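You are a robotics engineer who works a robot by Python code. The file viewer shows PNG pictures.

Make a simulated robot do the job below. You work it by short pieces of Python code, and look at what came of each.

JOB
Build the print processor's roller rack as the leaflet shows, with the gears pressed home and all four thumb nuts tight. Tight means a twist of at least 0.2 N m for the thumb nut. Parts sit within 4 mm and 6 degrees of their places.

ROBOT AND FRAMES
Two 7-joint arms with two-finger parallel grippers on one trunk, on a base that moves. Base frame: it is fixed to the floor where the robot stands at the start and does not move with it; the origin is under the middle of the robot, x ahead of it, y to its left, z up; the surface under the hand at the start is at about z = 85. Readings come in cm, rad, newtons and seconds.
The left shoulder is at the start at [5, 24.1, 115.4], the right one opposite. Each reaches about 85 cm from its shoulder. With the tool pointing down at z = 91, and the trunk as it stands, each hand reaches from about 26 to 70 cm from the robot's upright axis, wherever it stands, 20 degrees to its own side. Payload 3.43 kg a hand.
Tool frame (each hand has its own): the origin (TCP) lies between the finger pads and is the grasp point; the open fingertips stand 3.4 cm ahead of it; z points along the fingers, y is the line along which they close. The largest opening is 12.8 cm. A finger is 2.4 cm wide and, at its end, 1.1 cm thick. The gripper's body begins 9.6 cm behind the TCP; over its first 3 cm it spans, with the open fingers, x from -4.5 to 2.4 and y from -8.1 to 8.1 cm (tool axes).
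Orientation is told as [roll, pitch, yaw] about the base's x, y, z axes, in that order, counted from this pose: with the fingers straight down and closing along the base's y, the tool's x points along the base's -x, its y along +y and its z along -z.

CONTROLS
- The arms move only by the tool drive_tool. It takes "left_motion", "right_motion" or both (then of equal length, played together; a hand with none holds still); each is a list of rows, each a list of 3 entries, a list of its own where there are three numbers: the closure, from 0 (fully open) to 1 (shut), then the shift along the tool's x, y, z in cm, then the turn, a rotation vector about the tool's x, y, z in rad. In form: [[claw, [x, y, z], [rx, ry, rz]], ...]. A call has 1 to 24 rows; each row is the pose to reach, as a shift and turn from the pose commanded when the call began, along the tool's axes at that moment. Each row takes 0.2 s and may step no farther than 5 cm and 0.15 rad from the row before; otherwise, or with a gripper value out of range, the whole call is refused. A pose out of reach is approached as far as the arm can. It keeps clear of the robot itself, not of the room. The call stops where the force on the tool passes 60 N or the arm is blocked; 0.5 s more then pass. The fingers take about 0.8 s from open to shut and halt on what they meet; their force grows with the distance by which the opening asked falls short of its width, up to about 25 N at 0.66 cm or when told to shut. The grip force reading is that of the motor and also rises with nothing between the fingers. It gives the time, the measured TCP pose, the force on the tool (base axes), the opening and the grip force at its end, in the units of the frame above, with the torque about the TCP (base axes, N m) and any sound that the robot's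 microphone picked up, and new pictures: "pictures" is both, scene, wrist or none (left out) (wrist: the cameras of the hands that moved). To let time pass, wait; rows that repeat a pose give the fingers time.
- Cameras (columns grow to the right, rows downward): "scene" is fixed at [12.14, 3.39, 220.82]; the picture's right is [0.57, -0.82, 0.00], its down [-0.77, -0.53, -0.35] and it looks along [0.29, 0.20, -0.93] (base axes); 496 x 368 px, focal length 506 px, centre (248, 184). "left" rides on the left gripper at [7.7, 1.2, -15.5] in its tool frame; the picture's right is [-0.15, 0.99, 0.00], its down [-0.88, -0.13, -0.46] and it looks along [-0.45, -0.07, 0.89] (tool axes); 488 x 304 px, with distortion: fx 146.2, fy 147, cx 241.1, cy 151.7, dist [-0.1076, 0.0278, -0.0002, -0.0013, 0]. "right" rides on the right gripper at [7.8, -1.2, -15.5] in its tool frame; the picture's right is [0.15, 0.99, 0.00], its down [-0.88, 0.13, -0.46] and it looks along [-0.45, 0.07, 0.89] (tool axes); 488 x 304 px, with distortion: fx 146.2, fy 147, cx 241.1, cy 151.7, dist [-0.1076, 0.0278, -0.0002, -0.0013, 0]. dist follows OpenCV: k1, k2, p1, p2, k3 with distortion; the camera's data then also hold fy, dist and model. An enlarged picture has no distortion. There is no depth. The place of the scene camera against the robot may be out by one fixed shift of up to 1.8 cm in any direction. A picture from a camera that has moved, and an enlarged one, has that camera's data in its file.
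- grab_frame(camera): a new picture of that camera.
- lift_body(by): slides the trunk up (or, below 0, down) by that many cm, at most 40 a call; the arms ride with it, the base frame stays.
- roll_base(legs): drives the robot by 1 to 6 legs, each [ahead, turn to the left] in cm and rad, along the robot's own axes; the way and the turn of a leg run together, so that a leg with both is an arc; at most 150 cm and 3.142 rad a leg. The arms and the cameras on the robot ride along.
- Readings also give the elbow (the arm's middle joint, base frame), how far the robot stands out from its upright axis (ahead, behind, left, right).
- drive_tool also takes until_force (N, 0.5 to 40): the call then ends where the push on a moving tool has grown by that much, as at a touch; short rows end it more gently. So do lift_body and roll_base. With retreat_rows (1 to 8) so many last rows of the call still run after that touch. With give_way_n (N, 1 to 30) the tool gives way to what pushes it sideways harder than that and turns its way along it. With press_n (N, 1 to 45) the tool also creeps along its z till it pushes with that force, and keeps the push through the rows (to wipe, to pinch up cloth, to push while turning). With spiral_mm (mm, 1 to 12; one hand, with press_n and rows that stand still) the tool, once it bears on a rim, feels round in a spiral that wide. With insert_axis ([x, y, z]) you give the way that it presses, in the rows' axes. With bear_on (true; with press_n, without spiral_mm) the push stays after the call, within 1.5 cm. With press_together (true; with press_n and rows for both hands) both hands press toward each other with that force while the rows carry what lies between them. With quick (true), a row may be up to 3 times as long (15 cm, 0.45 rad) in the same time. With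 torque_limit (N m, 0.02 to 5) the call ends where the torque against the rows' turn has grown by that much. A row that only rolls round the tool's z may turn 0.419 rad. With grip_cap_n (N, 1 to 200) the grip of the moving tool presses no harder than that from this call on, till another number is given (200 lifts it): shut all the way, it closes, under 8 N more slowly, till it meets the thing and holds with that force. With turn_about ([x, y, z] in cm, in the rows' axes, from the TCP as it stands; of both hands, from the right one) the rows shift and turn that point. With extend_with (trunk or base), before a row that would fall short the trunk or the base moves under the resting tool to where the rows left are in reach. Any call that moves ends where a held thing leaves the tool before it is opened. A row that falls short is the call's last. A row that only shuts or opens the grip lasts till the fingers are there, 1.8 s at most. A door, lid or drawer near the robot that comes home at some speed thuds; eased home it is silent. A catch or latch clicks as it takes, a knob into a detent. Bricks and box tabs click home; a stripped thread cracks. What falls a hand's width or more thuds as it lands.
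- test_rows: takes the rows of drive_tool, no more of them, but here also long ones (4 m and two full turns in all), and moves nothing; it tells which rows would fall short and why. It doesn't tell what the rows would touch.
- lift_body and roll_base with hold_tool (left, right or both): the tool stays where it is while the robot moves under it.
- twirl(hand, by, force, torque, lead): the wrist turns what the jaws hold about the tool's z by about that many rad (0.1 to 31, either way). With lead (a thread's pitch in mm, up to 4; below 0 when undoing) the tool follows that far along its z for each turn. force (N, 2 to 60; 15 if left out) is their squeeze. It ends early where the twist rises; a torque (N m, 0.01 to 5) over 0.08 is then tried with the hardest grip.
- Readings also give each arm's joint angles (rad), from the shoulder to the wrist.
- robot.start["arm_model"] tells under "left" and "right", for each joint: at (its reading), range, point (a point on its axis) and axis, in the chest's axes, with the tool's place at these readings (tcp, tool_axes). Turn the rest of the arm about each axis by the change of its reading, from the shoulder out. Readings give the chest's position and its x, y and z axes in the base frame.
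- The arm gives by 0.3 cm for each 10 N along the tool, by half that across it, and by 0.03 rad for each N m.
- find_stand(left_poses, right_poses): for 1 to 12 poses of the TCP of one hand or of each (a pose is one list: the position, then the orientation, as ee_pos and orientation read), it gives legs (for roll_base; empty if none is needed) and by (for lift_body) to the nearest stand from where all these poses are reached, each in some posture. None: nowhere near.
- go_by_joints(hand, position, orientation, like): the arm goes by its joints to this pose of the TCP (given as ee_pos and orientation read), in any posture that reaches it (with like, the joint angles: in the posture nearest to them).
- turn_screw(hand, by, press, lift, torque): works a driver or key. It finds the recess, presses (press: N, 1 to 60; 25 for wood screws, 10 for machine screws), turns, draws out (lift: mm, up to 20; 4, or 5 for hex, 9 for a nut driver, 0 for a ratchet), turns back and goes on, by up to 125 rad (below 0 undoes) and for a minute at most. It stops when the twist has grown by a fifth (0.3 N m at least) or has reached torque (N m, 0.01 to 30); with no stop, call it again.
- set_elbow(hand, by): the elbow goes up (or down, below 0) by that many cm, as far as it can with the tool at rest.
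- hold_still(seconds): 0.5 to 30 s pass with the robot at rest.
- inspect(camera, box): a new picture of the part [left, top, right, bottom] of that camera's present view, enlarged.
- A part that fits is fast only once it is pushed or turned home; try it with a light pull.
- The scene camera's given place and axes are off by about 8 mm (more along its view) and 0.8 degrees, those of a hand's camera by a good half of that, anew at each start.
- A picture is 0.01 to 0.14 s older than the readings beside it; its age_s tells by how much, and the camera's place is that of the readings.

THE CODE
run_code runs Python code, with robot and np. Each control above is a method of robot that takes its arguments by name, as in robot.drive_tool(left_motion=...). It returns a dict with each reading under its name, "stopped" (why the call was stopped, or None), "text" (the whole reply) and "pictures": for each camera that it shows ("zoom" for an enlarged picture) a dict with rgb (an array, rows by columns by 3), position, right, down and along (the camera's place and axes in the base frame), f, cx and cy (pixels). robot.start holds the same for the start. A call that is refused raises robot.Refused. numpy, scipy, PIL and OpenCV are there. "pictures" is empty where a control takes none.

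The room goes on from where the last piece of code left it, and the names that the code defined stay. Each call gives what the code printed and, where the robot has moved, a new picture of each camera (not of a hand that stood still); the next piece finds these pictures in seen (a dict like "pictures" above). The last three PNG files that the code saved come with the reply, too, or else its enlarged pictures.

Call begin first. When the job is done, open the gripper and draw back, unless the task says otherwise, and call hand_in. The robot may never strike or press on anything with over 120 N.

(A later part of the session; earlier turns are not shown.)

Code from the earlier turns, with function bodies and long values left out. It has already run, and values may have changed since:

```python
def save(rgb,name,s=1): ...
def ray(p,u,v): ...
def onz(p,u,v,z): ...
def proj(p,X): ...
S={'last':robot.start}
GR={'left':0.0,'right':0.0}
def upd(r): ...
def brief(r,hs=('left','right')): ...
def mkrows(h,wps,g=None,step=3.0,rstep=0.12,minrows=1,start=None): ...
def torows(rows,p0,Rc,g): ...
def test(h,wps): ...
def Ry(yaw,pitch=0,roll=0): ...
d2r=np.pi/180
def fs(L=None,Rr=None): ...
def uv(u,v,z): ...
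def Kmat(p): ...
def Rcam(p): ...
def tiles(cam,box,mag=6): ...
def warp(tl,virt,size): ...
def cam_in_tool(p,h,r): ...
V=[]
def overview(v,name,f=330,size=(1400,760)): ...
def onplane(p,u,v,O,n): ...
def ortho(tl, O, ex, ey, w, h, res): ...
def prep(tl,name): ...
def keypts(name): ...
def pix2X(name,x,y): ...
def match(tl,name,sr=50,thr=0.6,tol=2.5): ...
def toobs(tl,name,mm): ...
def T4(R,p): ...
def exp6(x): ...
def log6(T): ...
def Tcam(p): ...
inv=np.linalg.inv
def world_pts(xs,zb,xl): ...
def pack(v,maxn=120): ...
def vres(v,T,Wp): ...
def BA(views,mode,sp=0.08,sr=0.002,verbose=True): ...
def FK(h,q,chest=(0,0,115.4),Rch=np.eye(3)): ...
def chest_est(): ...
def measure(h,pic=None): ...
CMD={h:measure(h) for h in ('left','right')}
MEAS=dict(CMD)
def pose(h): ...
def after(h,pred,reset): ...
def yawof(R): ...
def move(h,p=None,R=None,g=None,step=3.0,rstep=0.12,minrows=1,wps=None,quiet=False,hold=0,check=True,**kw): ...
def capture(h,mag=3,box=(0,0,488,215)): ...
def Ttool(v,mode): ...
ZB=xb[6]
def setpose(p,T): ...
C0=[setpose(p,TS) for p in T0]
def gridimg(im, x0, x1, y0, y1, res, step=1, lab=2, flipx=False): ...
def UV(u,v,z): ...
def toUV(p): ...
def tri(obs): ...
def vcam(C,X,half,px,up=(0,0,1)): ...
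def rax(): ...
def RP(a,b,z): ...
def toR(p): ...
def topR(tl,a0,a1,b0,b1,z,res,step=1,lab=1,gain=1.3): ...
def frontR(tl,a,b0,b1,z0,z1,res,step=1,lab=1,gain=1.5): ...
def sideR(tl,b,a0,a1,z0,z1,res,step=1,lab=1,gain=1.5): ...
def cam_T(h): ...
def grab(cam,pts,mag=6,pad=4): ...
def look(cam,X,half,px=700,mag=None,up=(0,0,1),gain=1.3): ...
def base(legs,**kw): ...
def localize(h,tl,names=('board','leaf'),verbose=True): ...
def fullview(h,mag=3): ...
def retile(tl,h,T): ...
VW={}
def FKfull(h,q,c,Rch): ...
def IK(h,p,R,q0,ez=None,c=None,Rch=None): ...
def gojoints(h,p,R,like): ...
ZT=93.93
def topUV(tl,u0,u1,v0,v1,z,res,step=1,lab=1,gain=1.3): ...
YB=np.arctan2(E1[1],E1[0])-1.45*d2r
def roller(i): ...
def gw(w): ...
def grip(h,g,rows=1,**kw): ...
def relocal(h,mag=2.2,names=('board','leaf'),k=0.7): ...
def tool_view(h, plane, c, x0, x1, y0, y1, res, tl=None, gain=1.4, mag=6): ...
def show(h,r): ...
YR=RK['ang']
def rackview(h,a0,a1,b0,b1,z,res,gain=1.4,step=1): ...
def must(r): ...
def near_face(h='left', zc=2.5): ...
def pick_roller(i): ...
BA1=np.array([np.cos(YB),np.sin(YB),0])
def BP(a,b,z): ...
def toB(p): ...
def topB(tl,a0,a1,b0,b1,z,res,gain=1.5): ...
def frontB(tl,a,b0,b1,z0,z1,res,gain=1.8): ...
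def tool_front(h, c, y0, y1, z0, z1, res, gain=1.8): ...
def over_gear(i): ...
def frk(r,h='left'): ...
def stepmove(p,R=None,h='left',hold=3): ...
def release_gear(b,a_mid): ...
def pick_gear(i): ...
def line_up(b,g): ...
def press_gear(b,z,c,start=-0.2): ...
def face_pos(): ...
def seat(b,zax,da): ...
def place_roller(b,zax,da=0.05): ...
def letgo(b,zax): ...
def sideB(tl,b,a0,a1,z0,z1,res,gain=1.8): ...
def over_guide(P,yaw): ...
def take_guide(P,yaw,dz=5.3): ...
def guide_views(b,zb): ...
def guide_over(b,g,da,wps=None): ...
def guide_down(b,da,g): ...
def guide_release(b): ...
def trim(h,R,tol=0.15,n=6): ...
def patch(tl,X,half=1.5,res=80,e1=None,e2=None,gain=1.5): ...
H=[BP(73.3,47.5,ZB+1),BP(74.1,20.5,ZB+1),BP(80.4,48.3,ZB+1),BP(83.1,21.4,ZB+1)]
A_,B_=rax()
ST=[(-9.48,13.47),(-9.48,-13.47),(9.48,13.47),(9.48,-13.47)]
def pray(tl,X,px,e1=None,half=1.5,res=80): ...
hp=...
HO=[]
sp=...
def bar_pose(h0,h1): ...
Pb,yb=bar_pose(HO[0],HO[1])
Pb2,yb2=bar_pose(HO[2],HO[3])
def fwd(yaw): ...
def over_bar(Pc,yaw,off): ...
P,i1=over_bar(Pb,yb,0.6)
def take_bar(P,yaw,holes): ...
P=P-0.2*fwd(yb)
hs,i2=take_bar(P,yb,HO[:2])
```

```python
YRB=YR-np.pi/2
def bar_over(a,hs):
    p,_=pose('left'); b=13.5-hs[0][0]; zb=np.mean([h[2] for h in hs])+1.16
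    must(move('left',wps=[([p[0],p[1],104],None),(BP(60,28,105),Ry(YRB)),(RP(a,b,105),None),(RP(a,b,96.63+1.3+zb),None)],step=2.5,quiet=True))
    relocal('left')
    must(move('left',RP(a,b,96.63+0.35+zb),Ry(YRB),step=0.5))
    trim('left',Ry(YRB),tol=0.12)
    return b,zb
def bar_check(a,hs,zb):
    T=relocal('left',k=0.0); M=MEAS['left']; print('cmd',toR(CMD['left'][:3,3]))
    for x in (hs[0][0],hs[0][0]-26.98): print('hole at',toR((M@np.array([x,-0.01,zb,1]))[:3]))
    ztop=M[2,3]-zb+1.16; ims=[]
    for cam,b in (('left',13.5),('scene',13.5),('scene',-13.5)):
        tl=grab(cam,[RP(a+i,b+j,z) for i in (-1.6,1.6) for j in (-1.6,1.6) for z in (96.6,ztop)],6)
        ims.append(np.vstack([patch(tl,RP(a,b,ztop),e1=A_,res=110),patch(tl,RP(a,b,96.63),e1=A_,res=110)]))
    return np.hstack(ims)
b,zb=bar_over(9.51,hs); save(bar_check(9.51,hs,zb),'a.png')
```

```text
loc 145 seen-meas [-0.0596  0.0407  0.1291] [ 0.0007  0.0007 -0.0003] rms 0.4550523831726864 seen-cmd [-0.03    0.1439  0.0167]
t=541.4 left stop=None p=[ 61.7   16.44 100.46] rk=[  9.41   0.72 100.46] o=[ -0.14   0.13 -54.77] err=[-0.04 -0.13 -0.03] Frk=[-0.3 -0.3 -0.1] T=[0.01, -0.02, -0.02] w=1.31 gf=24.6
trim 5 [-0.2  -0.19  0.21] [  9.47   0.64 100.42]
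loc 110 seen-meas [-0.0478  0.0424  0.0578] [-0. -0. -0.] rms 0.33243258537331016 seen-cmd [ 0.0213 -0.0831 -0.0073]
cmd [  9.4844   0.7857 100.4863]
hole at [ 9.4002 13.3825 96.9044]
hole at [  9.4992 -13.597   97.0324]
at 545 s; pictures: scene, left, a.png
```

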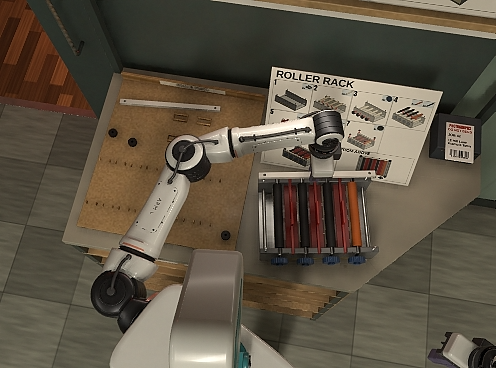

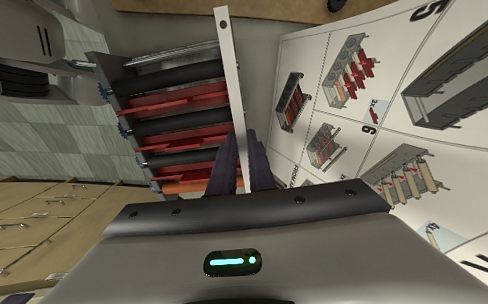

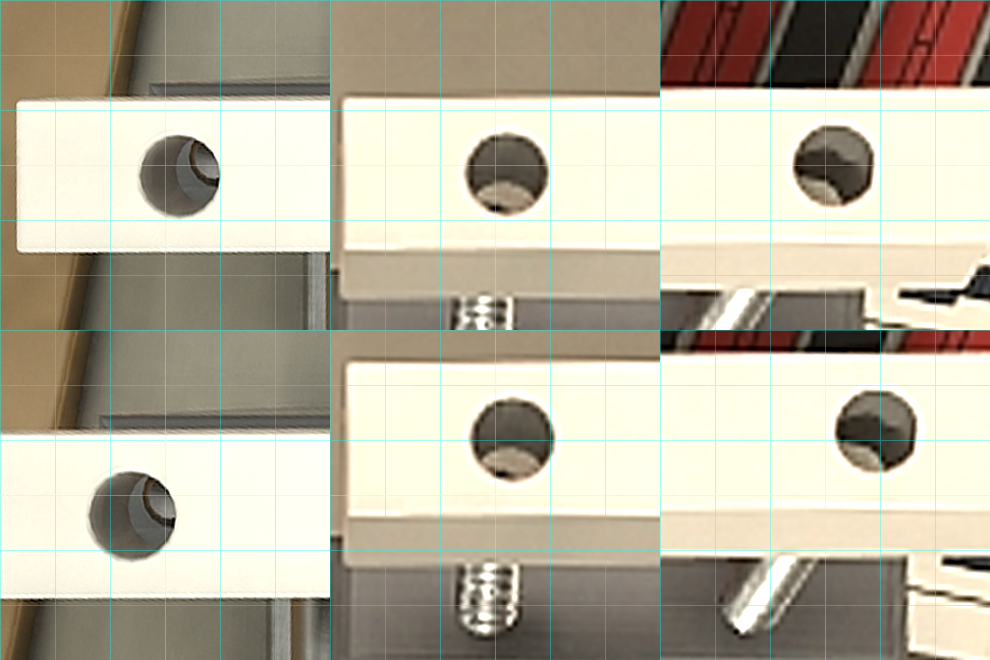

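```python
def bar_down(a,b,zb):
    must(move('left',RP(a,b,CMD['left'][2,3]),quiet=True))
    zt=ZT+zb
    for k in range(4):
        r=move('left',RP(a,b,zt-0.4),step=0.17,until_force=4.5)
        if MEAS['left'][2,3]<zt+0.25: return True
        F=frk(r)
        if abs(F[1])>1 or abs(F[0])>1:
            a+=0.06*np.sign(F[0])*(abs(F[0])>1); b+=0.06*np.sign(F[1])*(abs(F[1])>1)
        else: return False
    return False
c_=toR(CMD['left'][:3,3])
ok=bar_down(c_[0]+0.05,c_[1]+0.11,zb); print(ok)
save(bar_check(9.51,hs,zb),'a.png')
```

```text
t=549.9 left stop=stopped in row 21 (left hand): the force on the tool changed by as much as was asked; the commanded pose now lies on the row's line, as far along as the tool got p=[61.82 16.61 97.6 ] rk=[ 9.61  0.79 97.6 ] o=[ -0.02  -0.12 -54.7 ] err=[ 0.12 -0.05  0.55] Frk=[ 0.5 -1.1  0.3] T=[0.05, 0.03, 0.01] w=1.31 gf=24.5
   >> stopped in row 21 (left hand): the force on the tool changed by as much as was asked; the commanded pose now lies on the row's line, as far along as the tool got
True
loc 75 seen-meas [-0.1006  0.0024 -0.0659] [ 0.0001 -0.0001 -0.0001] rms 0.2874322740012528 seen-cmd [-0.1006  0.0024 -0.0659]
cmd [ 9.6051  0.7881 97.5971]
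hole at [ 9.4889 13.5342 93.9886]
hole at [  9.5388 -13.4457  94.0484]
at 550 s; pictures: scene, left, a.png
```

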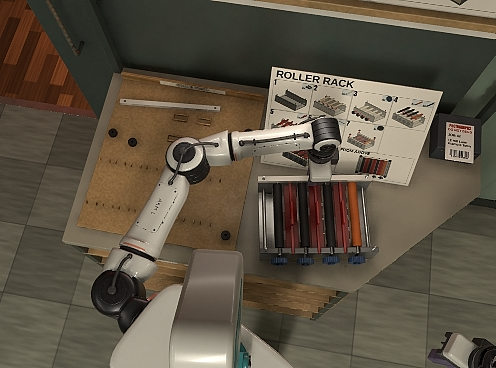

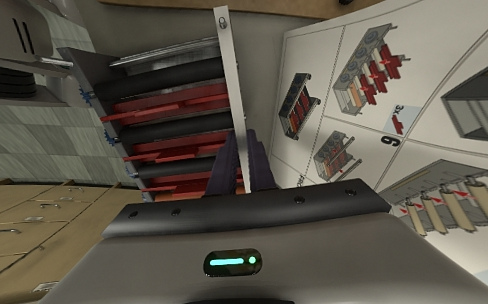

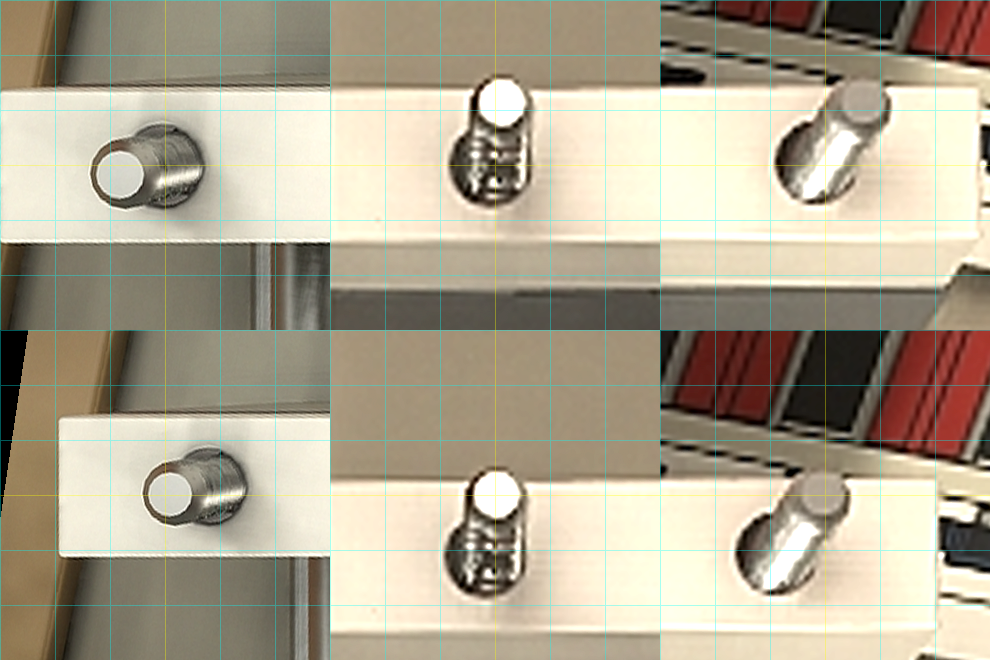

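```python
def bar_release():
    p=CMD['left'][:3,3]
    grip('left',gw(2.4))
    must(move('left',wps=[(p+[0,0,3],Ry(YRB)),([p[0],p[1],105],None)],step=1.5,quiet=True))
bar_release()
must(move('left',BP(62,28,105),Ry(YRB),quiet=True))
P,i1=over_bar(Pb2,yb2,0.0); save(i1,'a.png'); print(S['last']['left_joint angles'])
test('left',[(P+[0,0,3.62],None)])
```

```text
t=550.6 left stop=None p=[61.85 16.63 97.59] rk=[ 9.64  0.79 97.59] o=[  0.02  -0.12 -54.92] err=[ 0.02  0.02 -0.01] Frk=[ 0.4 -0.1  0.2] T=[0.01, -0.03, -0.02] w=2.41 gf=0.0
loc 300 seen-meas [-0.0413  0.0451  0.0484] [-0.0016  0.0021 -0.    ] rms 0.6368929496460239 seen-cmd [-0.0827  0.0189  0.0233]
t=559.0 left stop=None p=[60.84 64.54 92.  ] rk=[36.43 40.52 92.  ] o=[  0.08   0.04 -60.83] err=[-0.14 -0.01 -0.06] Frk=[-0.4 -0.1 -0.3] T=[0.0, 0.0, -0.02] w=2.41 gf=0.0
[1.499, 0.88, -1.485, 0.545, 1.518, -1.546, -1.351]
every row is in reach
at 559 s; pictures: scene, left, a.png
```

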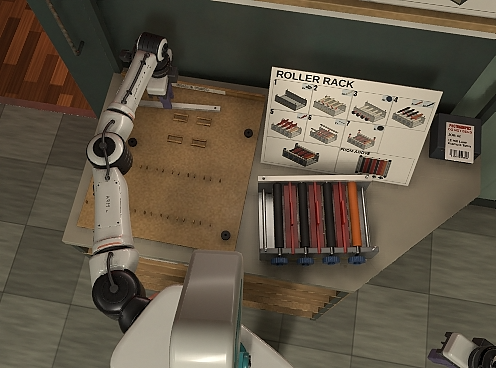

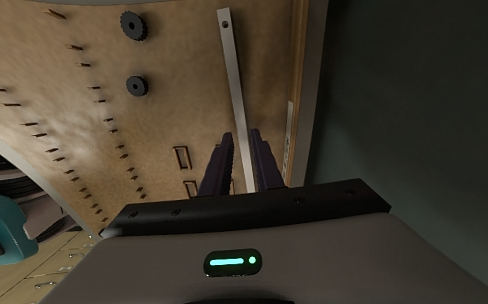

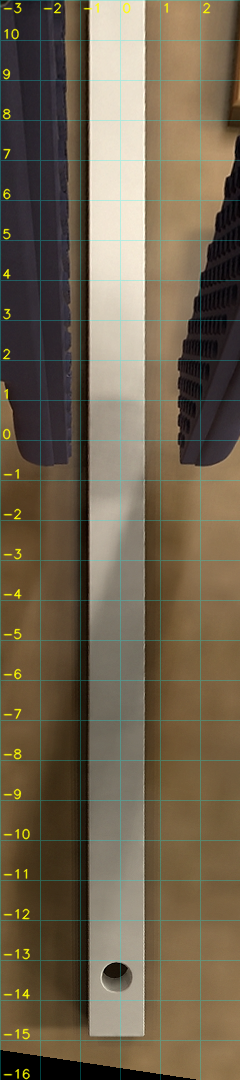

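```python
hs,i2=take_bar(P,yb2,HO[2:]); save(i2,'a.png')
b,zb=bar_over(-9.44,hs); save(bar_check(-9.44,hs,zb),'b.png')
```

```text
t=560.4 left stop=None p=[61.1  64.51 89.67] rk=[36.63 40.35 89.67] o=[  0.25   0.06 -60.79] err=[ 0.11 -0.04 -0.02] Frk=[0. 0. 0.] T=[0.02, -0.01, -0.02] w=2.41 gf=0.0
trim 0 [ 0.18 -0.19  0.02] [36.63 40.35 89.67]
t=561.2 left stop=None p=[61.13 64.46 89.68] rk=[36.63 40.29 89.68] o=[ -0.29  -0.03 -60.76] err=[ 0.12 -0.08  0.  ] Frk=[ 0.2  0.1 -0.1] T=[0.0, -0.05, 0.02] w=1.32 gf=24.9
loc 255 seen-meas [-0.0456  0.0624  0.0096] [-0.0001  0.0007  0.0002] rms 0.7152345641492599 seen-cmd [0.0434 0.0022 0.0109]
holes in tool [array([13.5621, -0.0508,  2.483 ]), array([-13.4151,  -0.0731,   2.4626])]
t=562.5 left stop=None p=[61.05 64.67 93.05] rk=[36.68 40.51 93.05] o=[ -0.3    0.11 -60.75] err=[ 0.06  0.11 -0.02] Frk=[-0.1  0.2 -0.3] T=[0.0, -0.04, 0.03] w=1.31 gf=24.9
loc 77 seen-meas [-0.0889  0.0743  0.0148] [-0.0001  0.0003  0.0003] rms 0.2116787820854249 seen-cmd [-0.1515  0.055   0.0033]
t=571.1 left stop=None p=[ 46.86   4.92 100.51] rk=[ -9.36  -0.14 100.51] o=[  0.01   0.14 -55.02] err=[ 0.11 -0.02 -0.1 ] Frk=[-0.1  0.8 -1. ] T=[-0.06, -0.02, 0.0] w=1.31 gf=25.0
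trim 5 [ 0.15  0.16 -0.22] [ -9.33  -0.2  100.57]
loc 66 seen-meas [-0.0657  0.0514 -0.0243] [0.     0.0002 0.0001] rms 0.17398703095250592 seen-cmd [ 0.0776  0.0022 -0.0388]
cmd [ -9.4198  -0.0819 100.5883]
hole at [-9.3149 13.4515 96.9703]
hole at [ -9.4206 -13.5281  96.8637]
at 574 s; pictures: scene, left, a.png, b.png
```

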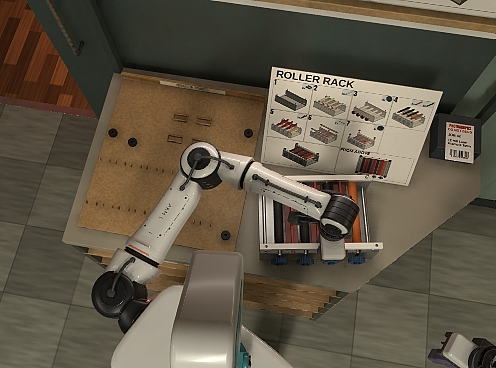

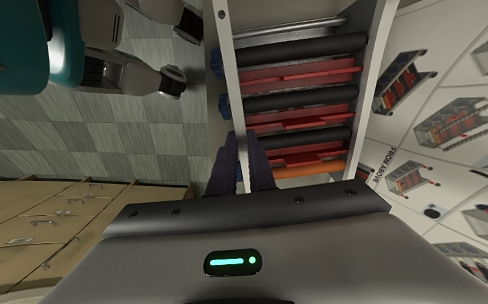

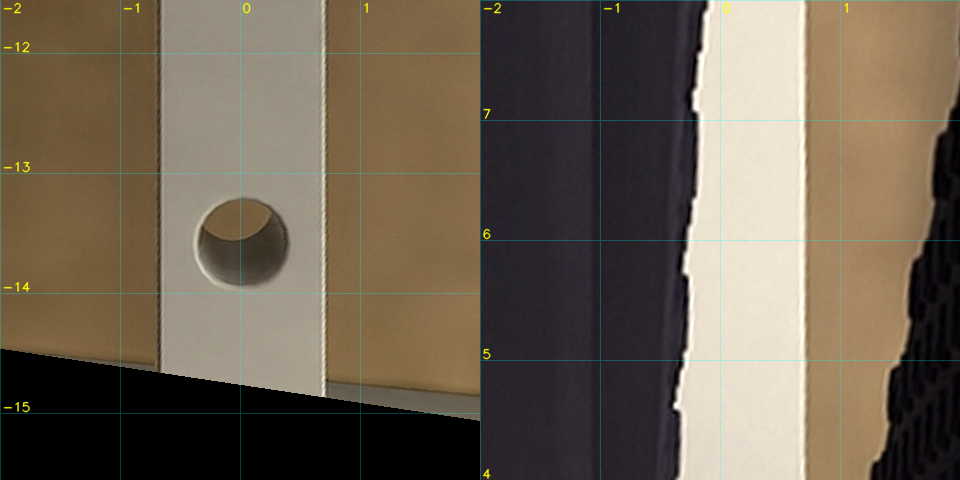

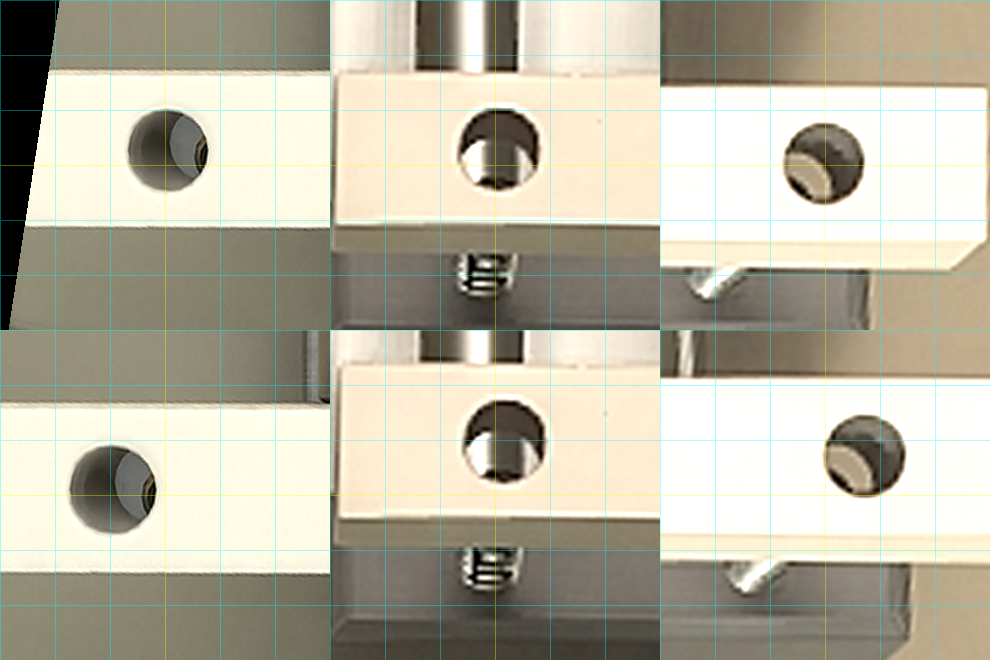

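```python
c_=toR(CMD['left'][:3,3])
ok=bar_down(c_[0]-0.09,c_[1]+0.03,zb); print(ok)
save(bar_check(-9.44,hs,zb),'a.png')
if ok:
    bar_release()
    must(move('left',BP(60,22,104),Ry(YB),g=0))
    T=relocal('left')
    NU=[BP(45.9,10.45,ZB+1.2),BP(76.9,10.3,ZB+1.2),BP(67.9,42.5,ZB+1.2),BP(69.7,48.9,ZB+1.2)]
    VW['n1']=fullview('left',3)
    VW['n0']=[grab('scene',[X+[2,2,0],X-[2,2,0]],6) for X in NU]
    save(np.vstack([np.hstack([patch(t,X,half=2.5,res=60,gain=2.2) for t,X in zip(ts,NU)]) for ts in (VW['n0'],[VW['n1']]*4,[V[0]['ct']]*4,[V[1]['ct']]*4)]),'b.png')
```

```text
t=579.4 left stop=stopped in row 21 (left hand): the force on the tool changed by as much as was asked; the commanded pose now lies on the row's line, as far along as the tool got p=[46.8   4.87 97.66] rk=[-9.44 -0.14 97.66] o=[ -0.04   0.07 -54.64] err=[ 0.11 -0.03  0.5 ] Frk=[-0.  -0.4  0.6] T=[0.09, 0.07, 0.0] w=1.31 gf=25.1
   >> stopped in row 21 (left hand): the force on the tool changed by as much as was asked; the commanded pose now lies on the row's line, as far along as the tool got
True
loc 52 seen-meas [-0.0666  0.0233  0.0099] [-0.0001  0.0005  0.0003] rms 0.2502987015994609 seen-cmd [-0.0666  0.0233  0.0099]
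cmd [-9.4352 -0.1395 97.6586]
hole at [-9.5226 13.486  94.0586]
hole at [ -9.455  -13.4939  94.013 ]
t=580.1 left stop=None p=[46.79  4.86 97.67] rk=[-9.44 -0.14 97.67] o=[ -0.04   0.06 -54.65] err=[-0.   -0.01  0.01] Frk=[-0.1 -0.3  0. ] T=[-0.03, 0.0, -0.04] w=2.41 gf=0.1
t=584.7 left stop=None p=[ 46.27  44.27 103.95] rk=[ 12.84  32.36 103.95] o=[-0.21 -0.03 23.48] err=[ 0.08  0.11 -0.05] Frk=[0.7 0.8 0.2] T=[0.03, -0.02, 0.0] w=12.78 gf=0.0
loc 590 seen-meas [0.0076 0.1013 0.0351] [0.0037 0.0018 0.0024] rms 0.48442362153917484 seen-cmd [0.0675 0.1819 0.    ]
at 585 s; pictures: scene, left, a.png, b.png
```

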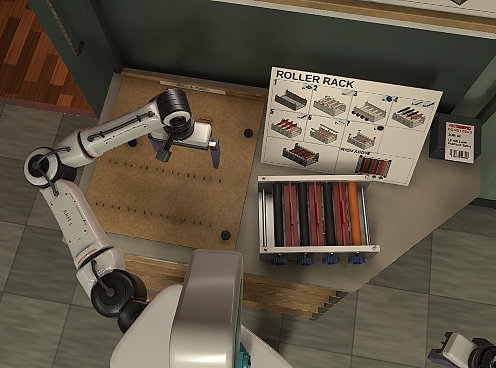

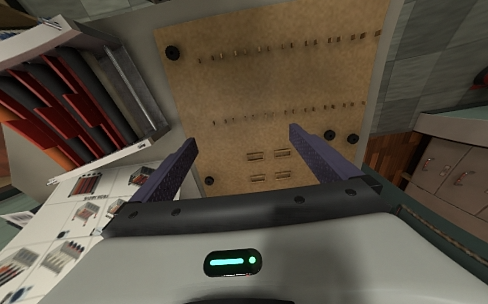

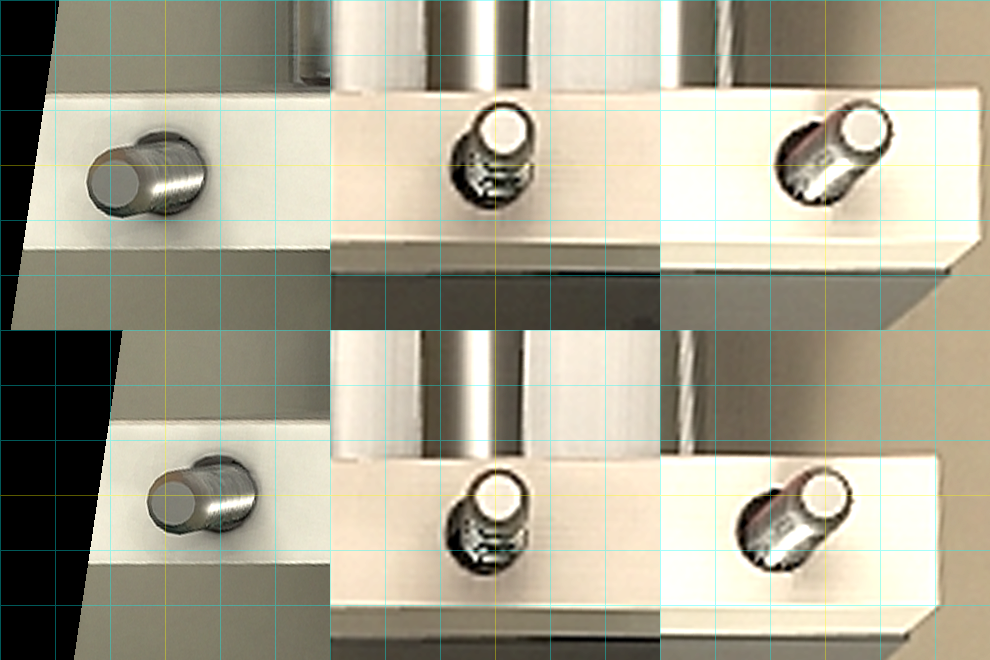

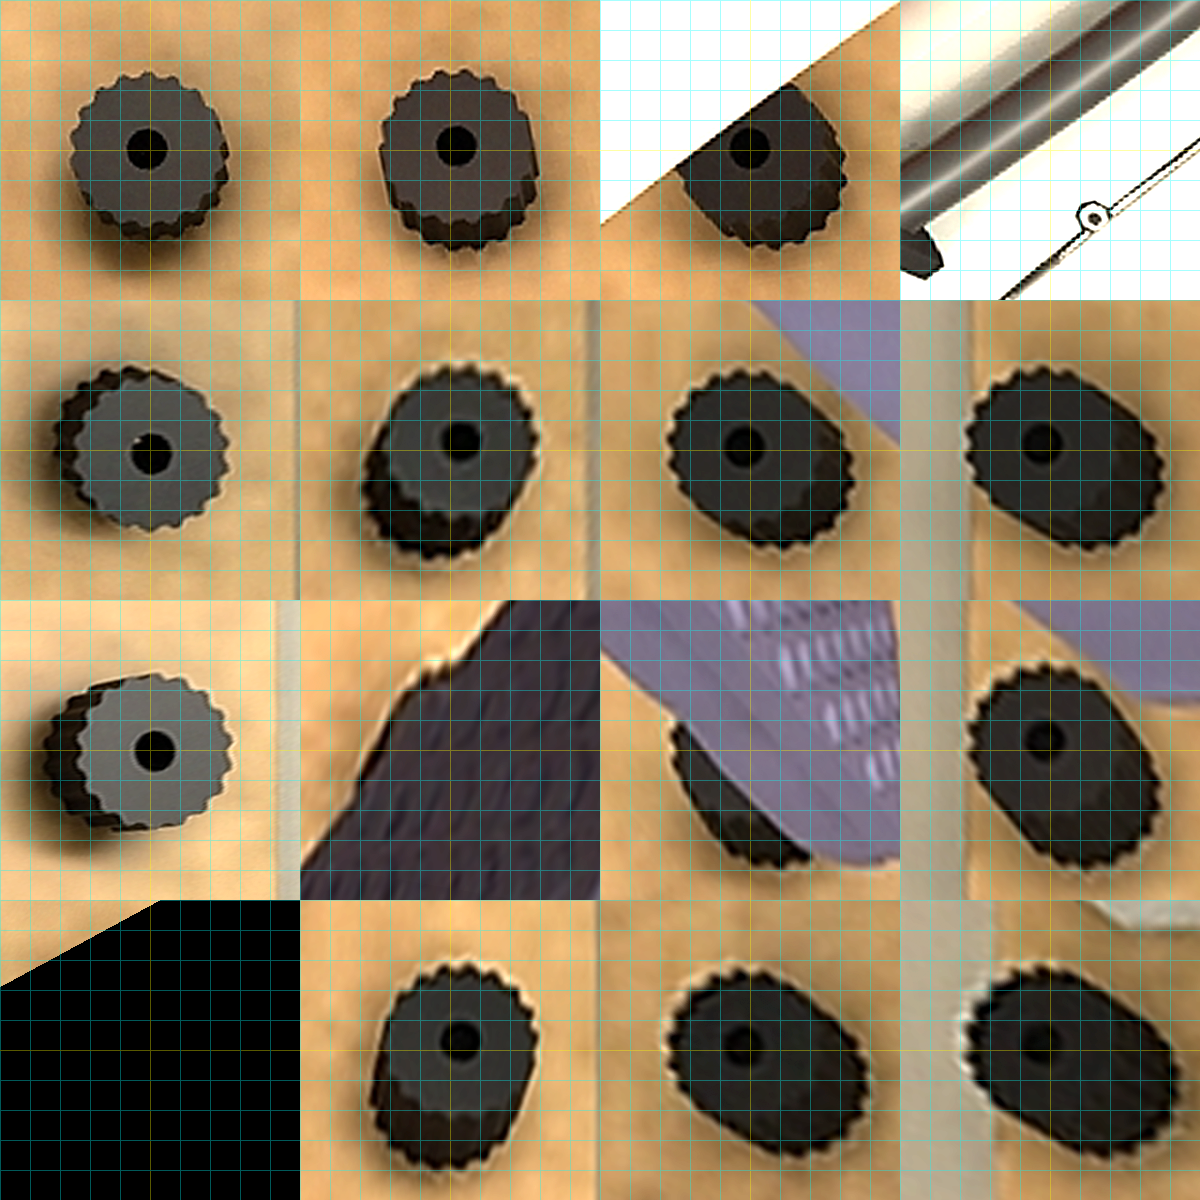

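```python
npx=[[(147,149),(152,154),(155,151),None],[(156,146),(161,141),None,(160,141)],[(150,147),(145,146),None,(144,145)],[None,(142,143),(145,139),(141,143)]]
NT=[]
for j in range(4):
    ts=(VW['n0'][j],VW['n1'],V[0]['ct'],V[1]['ct'])
    X,e=tri([pray(t,NU[j],px,half=2.5,res=60) for t,px in zip(ts,npx[j]) if px]); NT.append(X); print(toB(X),np.round(e,3))
HN=1.36
def over_nut(X,yaw=None):
    yaw=YB if yaw is None else yaw
    P=np.array([X[0],X[1],ZB]); p,_=pose('left')
    must(move('left',wps=[([p[0],p[1],max(p[2],104)],None),([P[0],P[1],103],Ry(yaw)),(P+[0,0,6.6],None)],g=gw(3.6),quiet=True))
    relocal('left')
    must(move('left',P+[0,0,6.0],Ry(yaw)))
    return P,tool_view('left','z',6.0-HN,-3,3,-3,3,90,gain=2.2)
P,i1=over_nut(NT[0]); save(i1,'a.png')
STUD=[RP(-9.44,13.5,96.63),RP(-9.44,-13.5,96.63),RP(9.51,13.5,96.63),RP(9.51,-13.5,96.63)]
for s in STUD: test('left',[(s+[0,0,8],Ry(YR)),(s+[0,0,2],None),(None,Ry(YR-1.5)),(None,Ry(YR-3))])
```

```text
[45.8704 10.4837 87.439 ] [0.003 0.004 0.004]
[76.8952 10.1849 87.435 ] [0.011 0.02  0.01 ]
[67.8689 42.4444 87.4549] [0.01  0.02  0.011]
[69.7049 48.8602 87.4491] [0.019 0.01  0.017]
loc 169 seen-meas [-0.1081  0.0633  0.0114] [0.0003 0.0021 0.0004] rms 0.5645301670621359 seen-cmd [-0.0675 -0.0942 -0.0624]
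t=588.9 left stop=None p=[37.82 27.88 92.09] rk=[-3.51 23.84 92.09] o=[-0.13 -0.14 23.59] err=[-0.03 -0.07  0.03] Frk=[ 0.1 -0.1 -0.6] T=[0.04, -0.01, 0.0] w=3.66 gf=0.1
every row is in reach
left hand would fall short: row 1, 2, 3, 4 (row 1: the arm would meet the robot's body; short by 1.0 cm and 0.0 rad; no clear posture reaches the last pose from here; it does with the base 10.0 cm ahead and 0.0 to the left; it does with the tool turned by [0.0, -0.262, 0.0] rad about the base axes; with extend_with the robot looks for a place from which the rows are in reach)
every row is in reach
left hand would fall short: row 1, 2, 3, 4 (row 1: the arm is stretched; short by 5.5 cm and 0.017 rad; no clear posture reaches the last pose from here; it does with the base 10.0 cm ahead and 0.0 to the left; it does with the tool turned by [-0.017, -0.524, 0.0] rad about the base axes; with extend_with the robot looks for a place from which the rows are in reach)
at 589 s; pictures: scene, left, a.png
```

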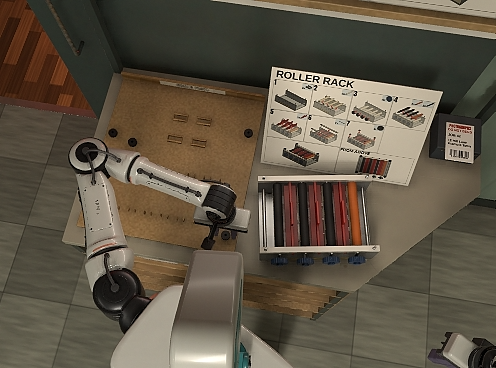

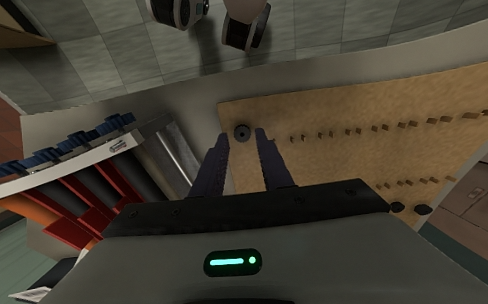

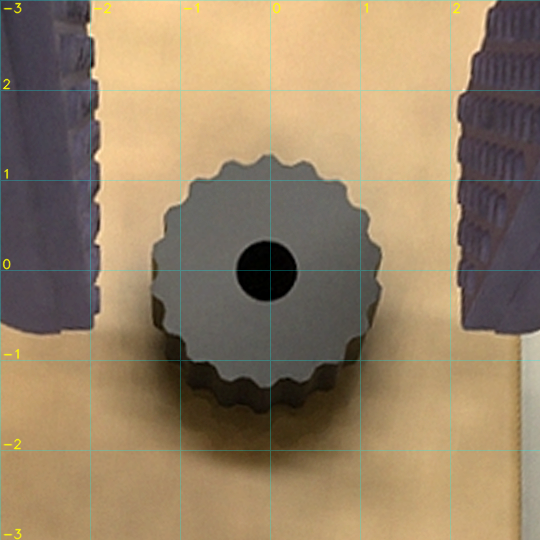

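```python
HN=1.39
def take_nut(P,yaw=None):
    yaw=YB if yaw is None else yaw
    must(move('left',P+[0,0,3.7],Ry(yaw),step=0.8,until_force=5))
    r=grip('left',1.0)
    if not 2.2<r['left_gripper_width']<2.7: raise RuntimeError('bad grip')
    T=relocal('left'); g=(inv(MEAS['left'])@np.r_[P+[0,0,HN],1])[:3]; print('nut top in tool',g)
    must(move('left',P+[0,0,7],step=1.0))
    return g,tool_view('left','z',g[2],-2,2,-2,2,130,gain=2.2)
def nut_over(s,g,yaw,via=None):
    p,_=pose('left'); R=Ry(yaw); off=R@np.array([g[0],0,g[2]+HN])
    must(move('left',wps=[([p[0],p[1],105],None)]+(via or [])+[([s[0],s[1],105],R),(s-off+[0,0,1.6],None)],step=2.5,quiet=True))
    relocal('left')
    must(move('left',s-off+[0,0,0.35],R,step=0.5))
def nut_check(s,g):
    T=relocal('left',k=0.0); M=MEAS['left']; nb=(M@np.array([g[0],0,g[2]+HN,1]))[:3]; print('nut bottom - stud top (rack axes)',toR(nb)-toR(s),'cmd',toR(CMD['left'][:3,3]))
    ims=[]
    tl=grab('left',[s+[i,j,z] for i in (-2.5,2.5) for j in (-2.5,2.5) for z in (-1.5,2)],6)
    ims=[patch(tl,[s[0],s[1],nb[2]+HN],e1=A_,half=2,res=110,gain=2),patch(tl,[s[0],s[1],95.18],e1=A_,half=2,res=110,gain=1.2)]
    return np.hstack(ims)
g,i2=take_nut(P); save(i2,'a.png')
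nut_over(STUD[0],g,YR); save(nut_check(STUD[0],g),'b.png')
```

```text
t=590.3 left stop=None p=[37.83 28.   89.61] rk=[-3.43 23.93 89.61] o=[ 0.05 -0.07 23.49] err=[-0.02  0.05 -0.15] Frk=[0.  0.  0.2] T=[0.0, 0.02, -0.01] w=3.66 gf=0.0
t=590.8 left stop=None p=[37.82 28.02 89.6 ] rk=[-3.43 23.95 89.6 ] o=[ 0.06 -0.07 23.5 ] err=[-0.02  0.05 -0.12] Frk=[-0.1  0.1  0.3] T=[0.01, -0.02, 0.01] w=2.35 gf=25.0
loc 149 seen-meas [-0.0271  0.0661  0.1639] [0.002  0.0002 0.    ] rms 0.7572884669246616 seen-cmd [-0.041   0.1065  0.0706]
nut top in tool [ 0.0083 -0.1391  2.3109]
t=592.1 left stop=None p=[37.99 27.93 93.09] rk=[-3.35 23.78 93.09] o=[-0.1  -0.07 23.53] err=[ 0.14 -0.03  0.02] Frk=[ 0.1 -0.8 -0.8] T=[0.02, -0.03, 0.03] w=2.33 gf=25.6
loc 254 seen-meas [-0.0324  0.0759  0.04  ] [0.0007 0.     0.0011] rms 0.3528723087233756 seen-cmd [-0.0103  0.0403  0.0306]
t=596.0 left stop=None p=[ 38.94  16.   100.62] rk=[ -9.44  13.49 100.62] o=[-0.02  0.14 35.19] err=[ 0.   -0.02 -0.06] Frk=[-0.5  0.1 -0.8] T=[-0.04, 0.0, 0.0] w=2.33 gf=25.3
loc 260 seen-meas [0.0321 0.0778 0.0718] [ 0.0007 -0.0001  0.001 ] rms 0.3726803117737826 seen-cmd [0.0334 0.0653 0.0277]
nut bottom - stud top (rack axes) [0.0545 0.0265 0.363 ] cmd [ -9.4337  13.4963 100.6662]
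at 596 s; pictures: scene, left, a.png, b.png
```

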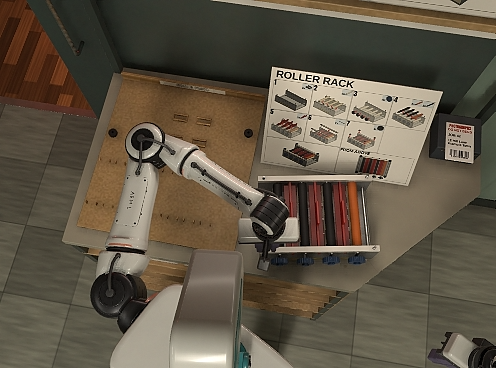

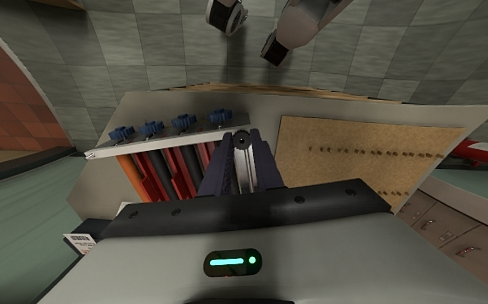

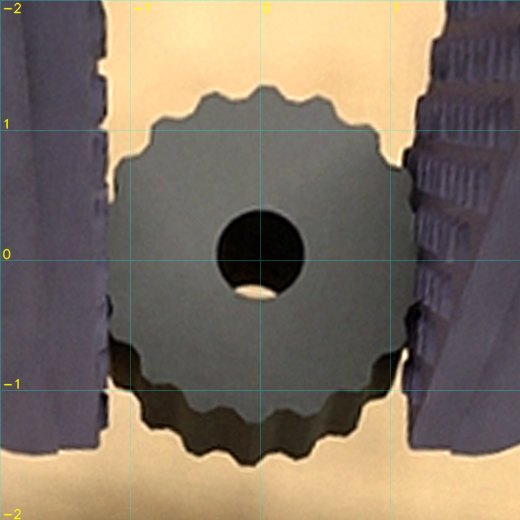

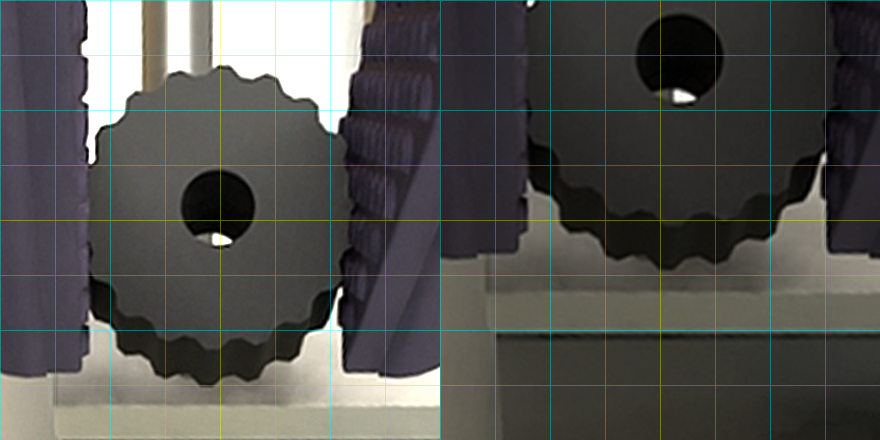

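```python
c_=toR(CMD['left'][:3,3]); a_,b_=c_[0]-0.09,c_[1]-0.02
must(move('left',RP(a_,b_,c_[2]),quiet=True))
r=move('left',RP(a_,b_,98.7),step=0.1,until_force=4)
save(nut_check(STUD[0],g),'b.png'); print(S['last']['left_joint angles'])
```

```text
t=600.3 left stop=stopped in row 15 (left hand): the force on the tool changed by as much as was asked; the commanded pose now lies on the row's line, as far along as the tool got p=[38.91 15.93 99.22] rk=[-9.51 13.44 99.22] o=[-0.07 -0.05 35.23] err=[ 0.03 -0.02  0.52] Frk=[0.3 0.1 0.4] T=[0.1, -0.02, 0.0] w=2.33 gf=24.4
   >> stopped in row 15 (left hand): the force on the tool changed by as much as was asked; the commanded pose now lies on the row's line, as far along as the tool got
loc 264 seen-meas [-0.0391  0.0833  0.0902] [-0.0005  0.0004  0.0017] rms 0.38916053553645424 seen-cmd [-0.0391  0.0833  0.0902]
nut bottom - stud top (rack axes) [-0.0561  0.0321 -1.0174] cmd [-9.5058 13.4443 99.2233]
[1.658, 0.56, -1.487, 2.121, 1.702, -1.642, 2.231]
at 600 s; pictures: scene, left, b.png
```

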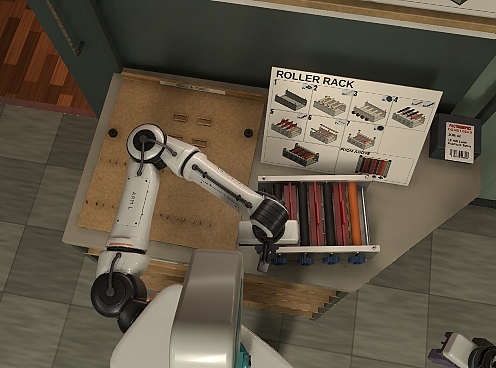

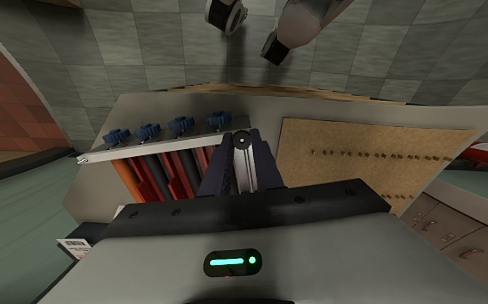

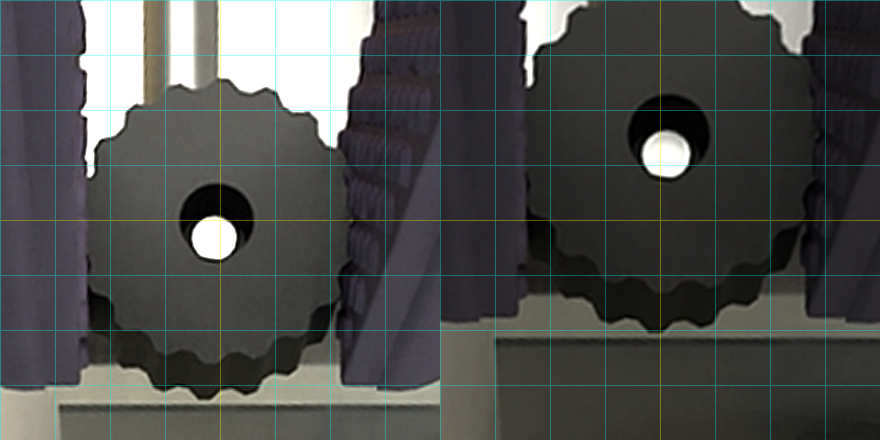

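```python
def twirl(by,lead=1.0,torque=0.3,force=15):
    r=upd(robot.twirl(hand='left',by=by,force=force,torque=torque,lead=lead)); after('left',None,True)
    GR['left']=gw(r['left_gripper_width']); show('left',r); print(r['left_joint angles']); return r
r=twirl(6.28)
print(r['text'])
T=relocal('left',k=0.0)
s=STUD[0]; tl=grab('left',[s+[i,j,z] for i in (-2.5,2.5) for j in (-2.5,2.5) for z in (-1.5,1)],6)
save(np.hstack([patch(tl,[s[0],s[1],z],e1=A_,half=2,res=110,gain=1.8) for z in (96.63,96.9)]),'a.png')
```

```text
t=617.9 left stop=None p=[38.91 15.84 99.14] rk=[-9.56 13.37 99.14] o=[  -0.13   -0.03 -144.91] err=[ 0.03 -0.02  0.52] Frk=[-0.  -0.  -0.1] T=[0.0, 0.02, 0.0] w=3.74 gf=0.0
   >> fingers rolled: 6.283
   >> strokes: 3
[1.426, 0.515, -1.244, 2.117, 1.597, -1.855, -0.897]
time_s: 617.9
left_ee_pos: [38.89, 15.86, 99.17]
left_orientation: [-0.002, 0.0, -2.529]
left_wrist_force: [-0.3, 0.3, -0.1]
left_mean force: [-0.04, -0.03, -0.1]
left_torque: [0.0, 0.02, 0.0]
left_gripper_width: 3.74
left_gripper_force: 0.0
left_joint angles: [1.426, 0.515, -1.244, 2.117, 1.597, -1.855, -0.897]
left_elbow: [38.7, 44.79, 114.6]
right_ee_pos: [38.05, -28.04, 108.01]
right_orientation: [0.205, 0.001, 0.004]
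right_wrist_force: [-0.2, 0.7, 0.0]
right_mean force: [-0.05, -0.22, 0.02]
right_torque: [0.0, -0.01, -0.01]
right_gripper_width: 0.0
right_gripper_force: 19.3
right_joint angles: [1.742, 1.401, -1.306, 1.979, -1.183, 1.84, -2.51]
right_elbow: [13.22, -46.3, 119.77]
trunk travel left (down, up): [-35.0, 5.1]
robot x, y, heading: [4.21, 8.24, -0.042]
stands out: [43.4, 28.0, 44.2, 60.6]
chest position: [4.36, 8.56, 117.61]
chest axes: [[0.9989, -0.046, 0.0], [0.046, 0.9989, 0.0], [0.0, 0.0, 1.0]]
fingers rolled: 6.283
strokes: 3
loc 239 seen-meas [-0.0296  0.0968  0.0923] [0.0001 0.0004 0.0006] rms 0.4166169975840012 seen-cmd [-0.0296  0.0968  0.0923]
at 618 s; pictures: scene, left, a.png
```

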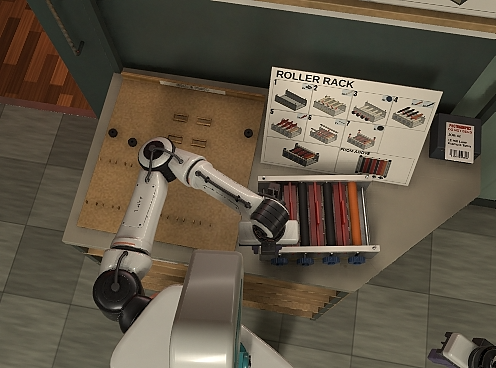

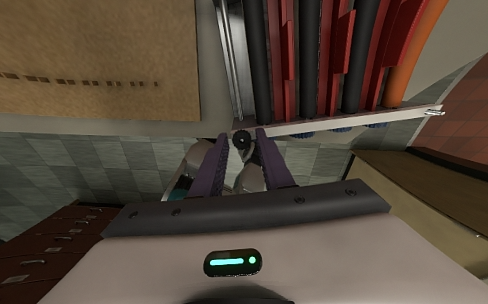

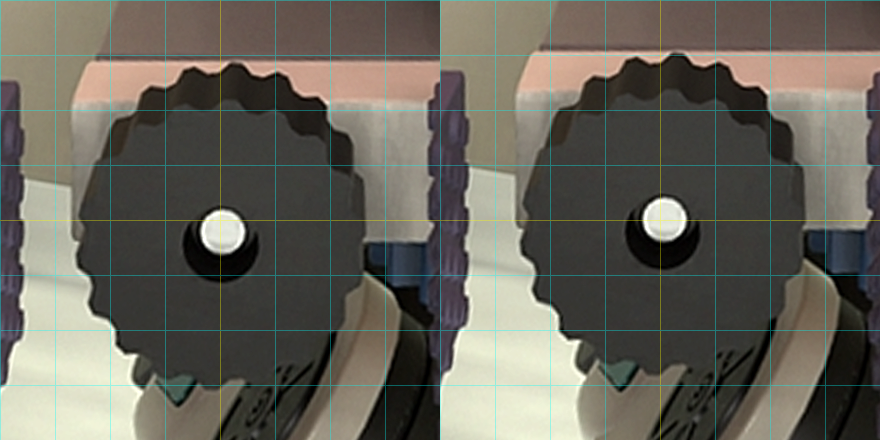

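```python
def nut_pic(s):
    tl=grab('left',[s+[i,j,z] for i in (-2.5,2.5) for j in (-2.5,2.5) for z in (-1.5,1)],6)
    a=look('left',s-[0,0,0.8],2.6,440,up='cam',gain=1.8)
    return np.hstack([patch(tl,[s[0],s[1],96.63],e1=A_,half=2,res=110,gain=1.8),a['rgb']])
r=twirl(25.0)
save(nut_pic(STUD[0]),'a.png')
```

```text
t=693.0 left stop=it turns too hard, or the strokes slip, at about 0.23 N m p=[38.96 15.9  98.81] rk=[-9.48 13.39 98.81] o=[   0.18    0.64 -157.53] err=[ 0.03 -0.02  0.52] Frk=[-0.1 -0.1  0.2] T=[0.0, -0.02, 0.0] w=3.74 gf=0.1
   >> fingers rolled: 18.85
   >> strokes: 9
[1.312, 0.48, -1.138, 2.129, 1.524, -1.958, -1.114]
at 693 s; pictures: scene, left, a.png
```

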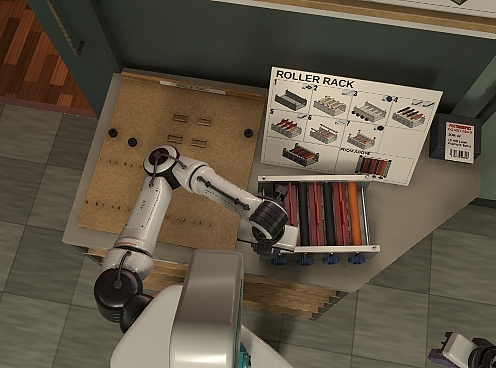

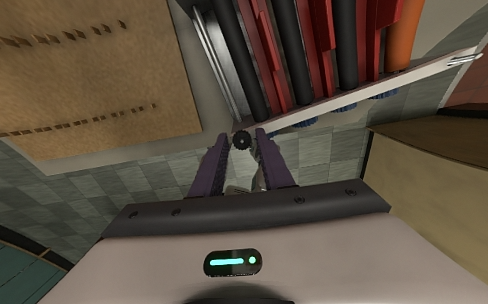

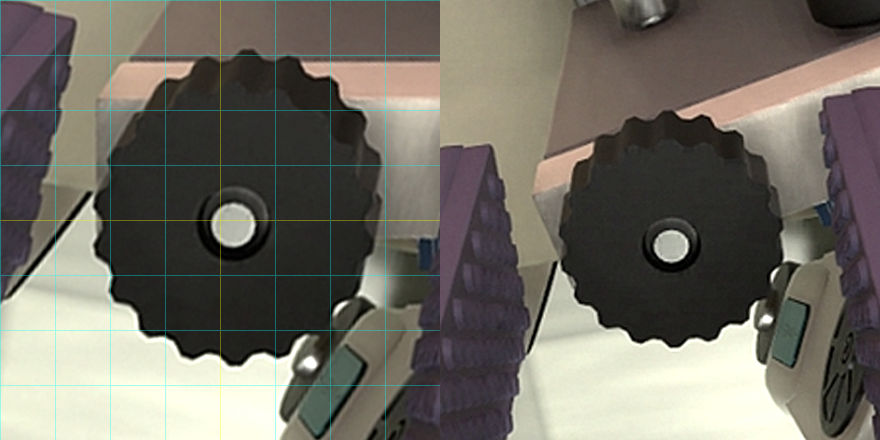

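```python
def torque_avg(n=4):
    Ts=[];Fs=[]
    for k in range(n):
        r=upd(robot.hold_still(seconds=0.5)); Ts.append(r['left_torque']); Fs.append(r['left_mean force'])
    return np.mean(Ts,0),np.mean(Fs,0)
def nut_angle(s):
    tl=grab('left',[s+[i,j,0] for i in (-1.6,1.6) for j in (-1.6,1.6)],6)
    return patch(tl,[s[0],s[1],96.6],e1=A_,half=1.6,res=110,gain=2)
s=STUD[0]; yaw0=-50*d2r
must(move('left',wps=[(s+[0,0,2.2],Ry(-100*d2r)),(None,Ry(yaw0))],g=gw(3.7)))
T=relocal('left'); must(move('left',s+[0,0,2.2],Ry(yaw0)))
ims=[nut_angle(s)]
grip('left',1.0); print('base',torque_avg())
for k in range(1,9):
    r=stepmove(CMD['left'][:3,3],Ry(yaw0-0.03*k),hold=1)
    Tq,F=torque_avg(3); print('   yaw',round(yawof(MEAS['left'][:3,:3]),2),'Tz',Tq.round(3),F.round(1),r['left_gripper_width'])
    if k%4==0: ims.append(nut_angle(s))
    if abs(Tq[2])>0.33: break
ims.append(nut_angle(s)); save(np.hstack(ims),'a.png')
```

```text
t=696.8 left stop=None p=[38.88 16.17 98.92] rk=[-9.4  13.66 98.92] o=[ -0.13   0.04 -49.95] err=[-0.05  0.15  0.09] Frk=[0.7 1.1 0. ] T=[-0.01, 0.06, -0.04] w=3.74 gf=0.1
loc 317 seen-meas [-0.0333 -0.0341  0.0582] [0.     0.0009 0.0003] rms 0.38193373165693933 seen-cmd [-0.0608  0.0428  0.1039]
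t=697.3 left stop=None p=[39.02 15.94 98.75] rk=[-9.42 13.39 98.75] o=[ -0.15   0.04 -49.91] err=[ 0.08 -0.08 -0.08] Frk=[0.7 0.6 0.5] T=[0.0, 0.02, 0.01] w=3.74 gf=0.2
t=698.0 left stop=None p=[39.   15.92 98.75] rk=[-9.44 13.38 98.75] o=[ -0.24   0.04 -49.94] err=[ 0.05 -0.08 -0.06] Frk=[-0.1 -0.3  0.4] T=[-0.07, 0.06, -0.04] w=2.47 gf=25.3
base (array([-0.0375,  0.035 , -0.02  ]), array([-1.1125, -1.2825,  0.0125]))
cmd [-9.44 13.45 98.79] meas [-9.44 13.41 98.75] F [-1.  -0.3 -0.6] T [-0.05  0.06  0.11] 
   yaw -51.37 Tz [-0.1    0.03   0.067] [ 0.3 -0.3  0.3] 2.46
cmd [-9.44 13.45 98.79] meas [-9.43 13.42 98.74] F [-0.1 -0.  -0.4] T [0.02 0.03 0.09] 
   yaw -53.33 Tz [0.02  0.037 0.06 ] [-0.8  0.4 -0.6] 2.45
cmd [-9.44 13.45 98.79] meas [-9.47 13.39 98.75] F [ 0.2  0.2 -0.3] T [-0.02  0.    0.09] 
   yaw -54.98 Tz [ 0.007 -0.013  0.053] [-0.7 -0.2 -0.5] 2.44
cmd [-9.44 13.45 98.79] meas [-9.46 13.42 98.72] F [-2.3 -0.1 -0.6] T [-0.01  0.01  0.1 ] 
   yaw -56.53 Tz [ 0.03  -0.037 -0.013] [-0.5 -0.4 -0.2] 2.42
cmd [-9.44 13.45 98.79] meas [-9.45 13.44 98.72] F [-3.3  0.4 -0.2] T [0.04 0.02 0.05] 
   yaw -58.82 Tz [ 0.023 -0.003  0.023] [-2.  -1.9 -0.2] 2.4
cmd [-9.44 13.45 98.79] meas [-9.51 13.42 98.74] F [-0.9  0.1 -0.7] T [0.01 0.   0.  ] 
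   yaw -60.12 Tz [ 0.07  -0.007 -0.037] [-0.5 -0.2 -0.3] 2.33
cmd [-9.44 13.45 98.79] meas [-9.47 13.38 98.76] F [-0.1 -0.2 -0.3] T [0.01 0.   0.15] 
   yaw -61.65 Tz [-0.03  -0.007  0.03 ] [-0.5 -0.3  0.1] 2.36
cmd [-9.44 13.45 98.79] meas [-9.49 13.41 98.73] F [-0.4 -0.4  0.3] T [-0.02  0.08  0.12] 
   yaw -63.2 Tz [ 0.037 -0.04   0.063] [-0.4  0.2  0.2] 2.35
at 717 s; pictures: scene, left, a.png
```

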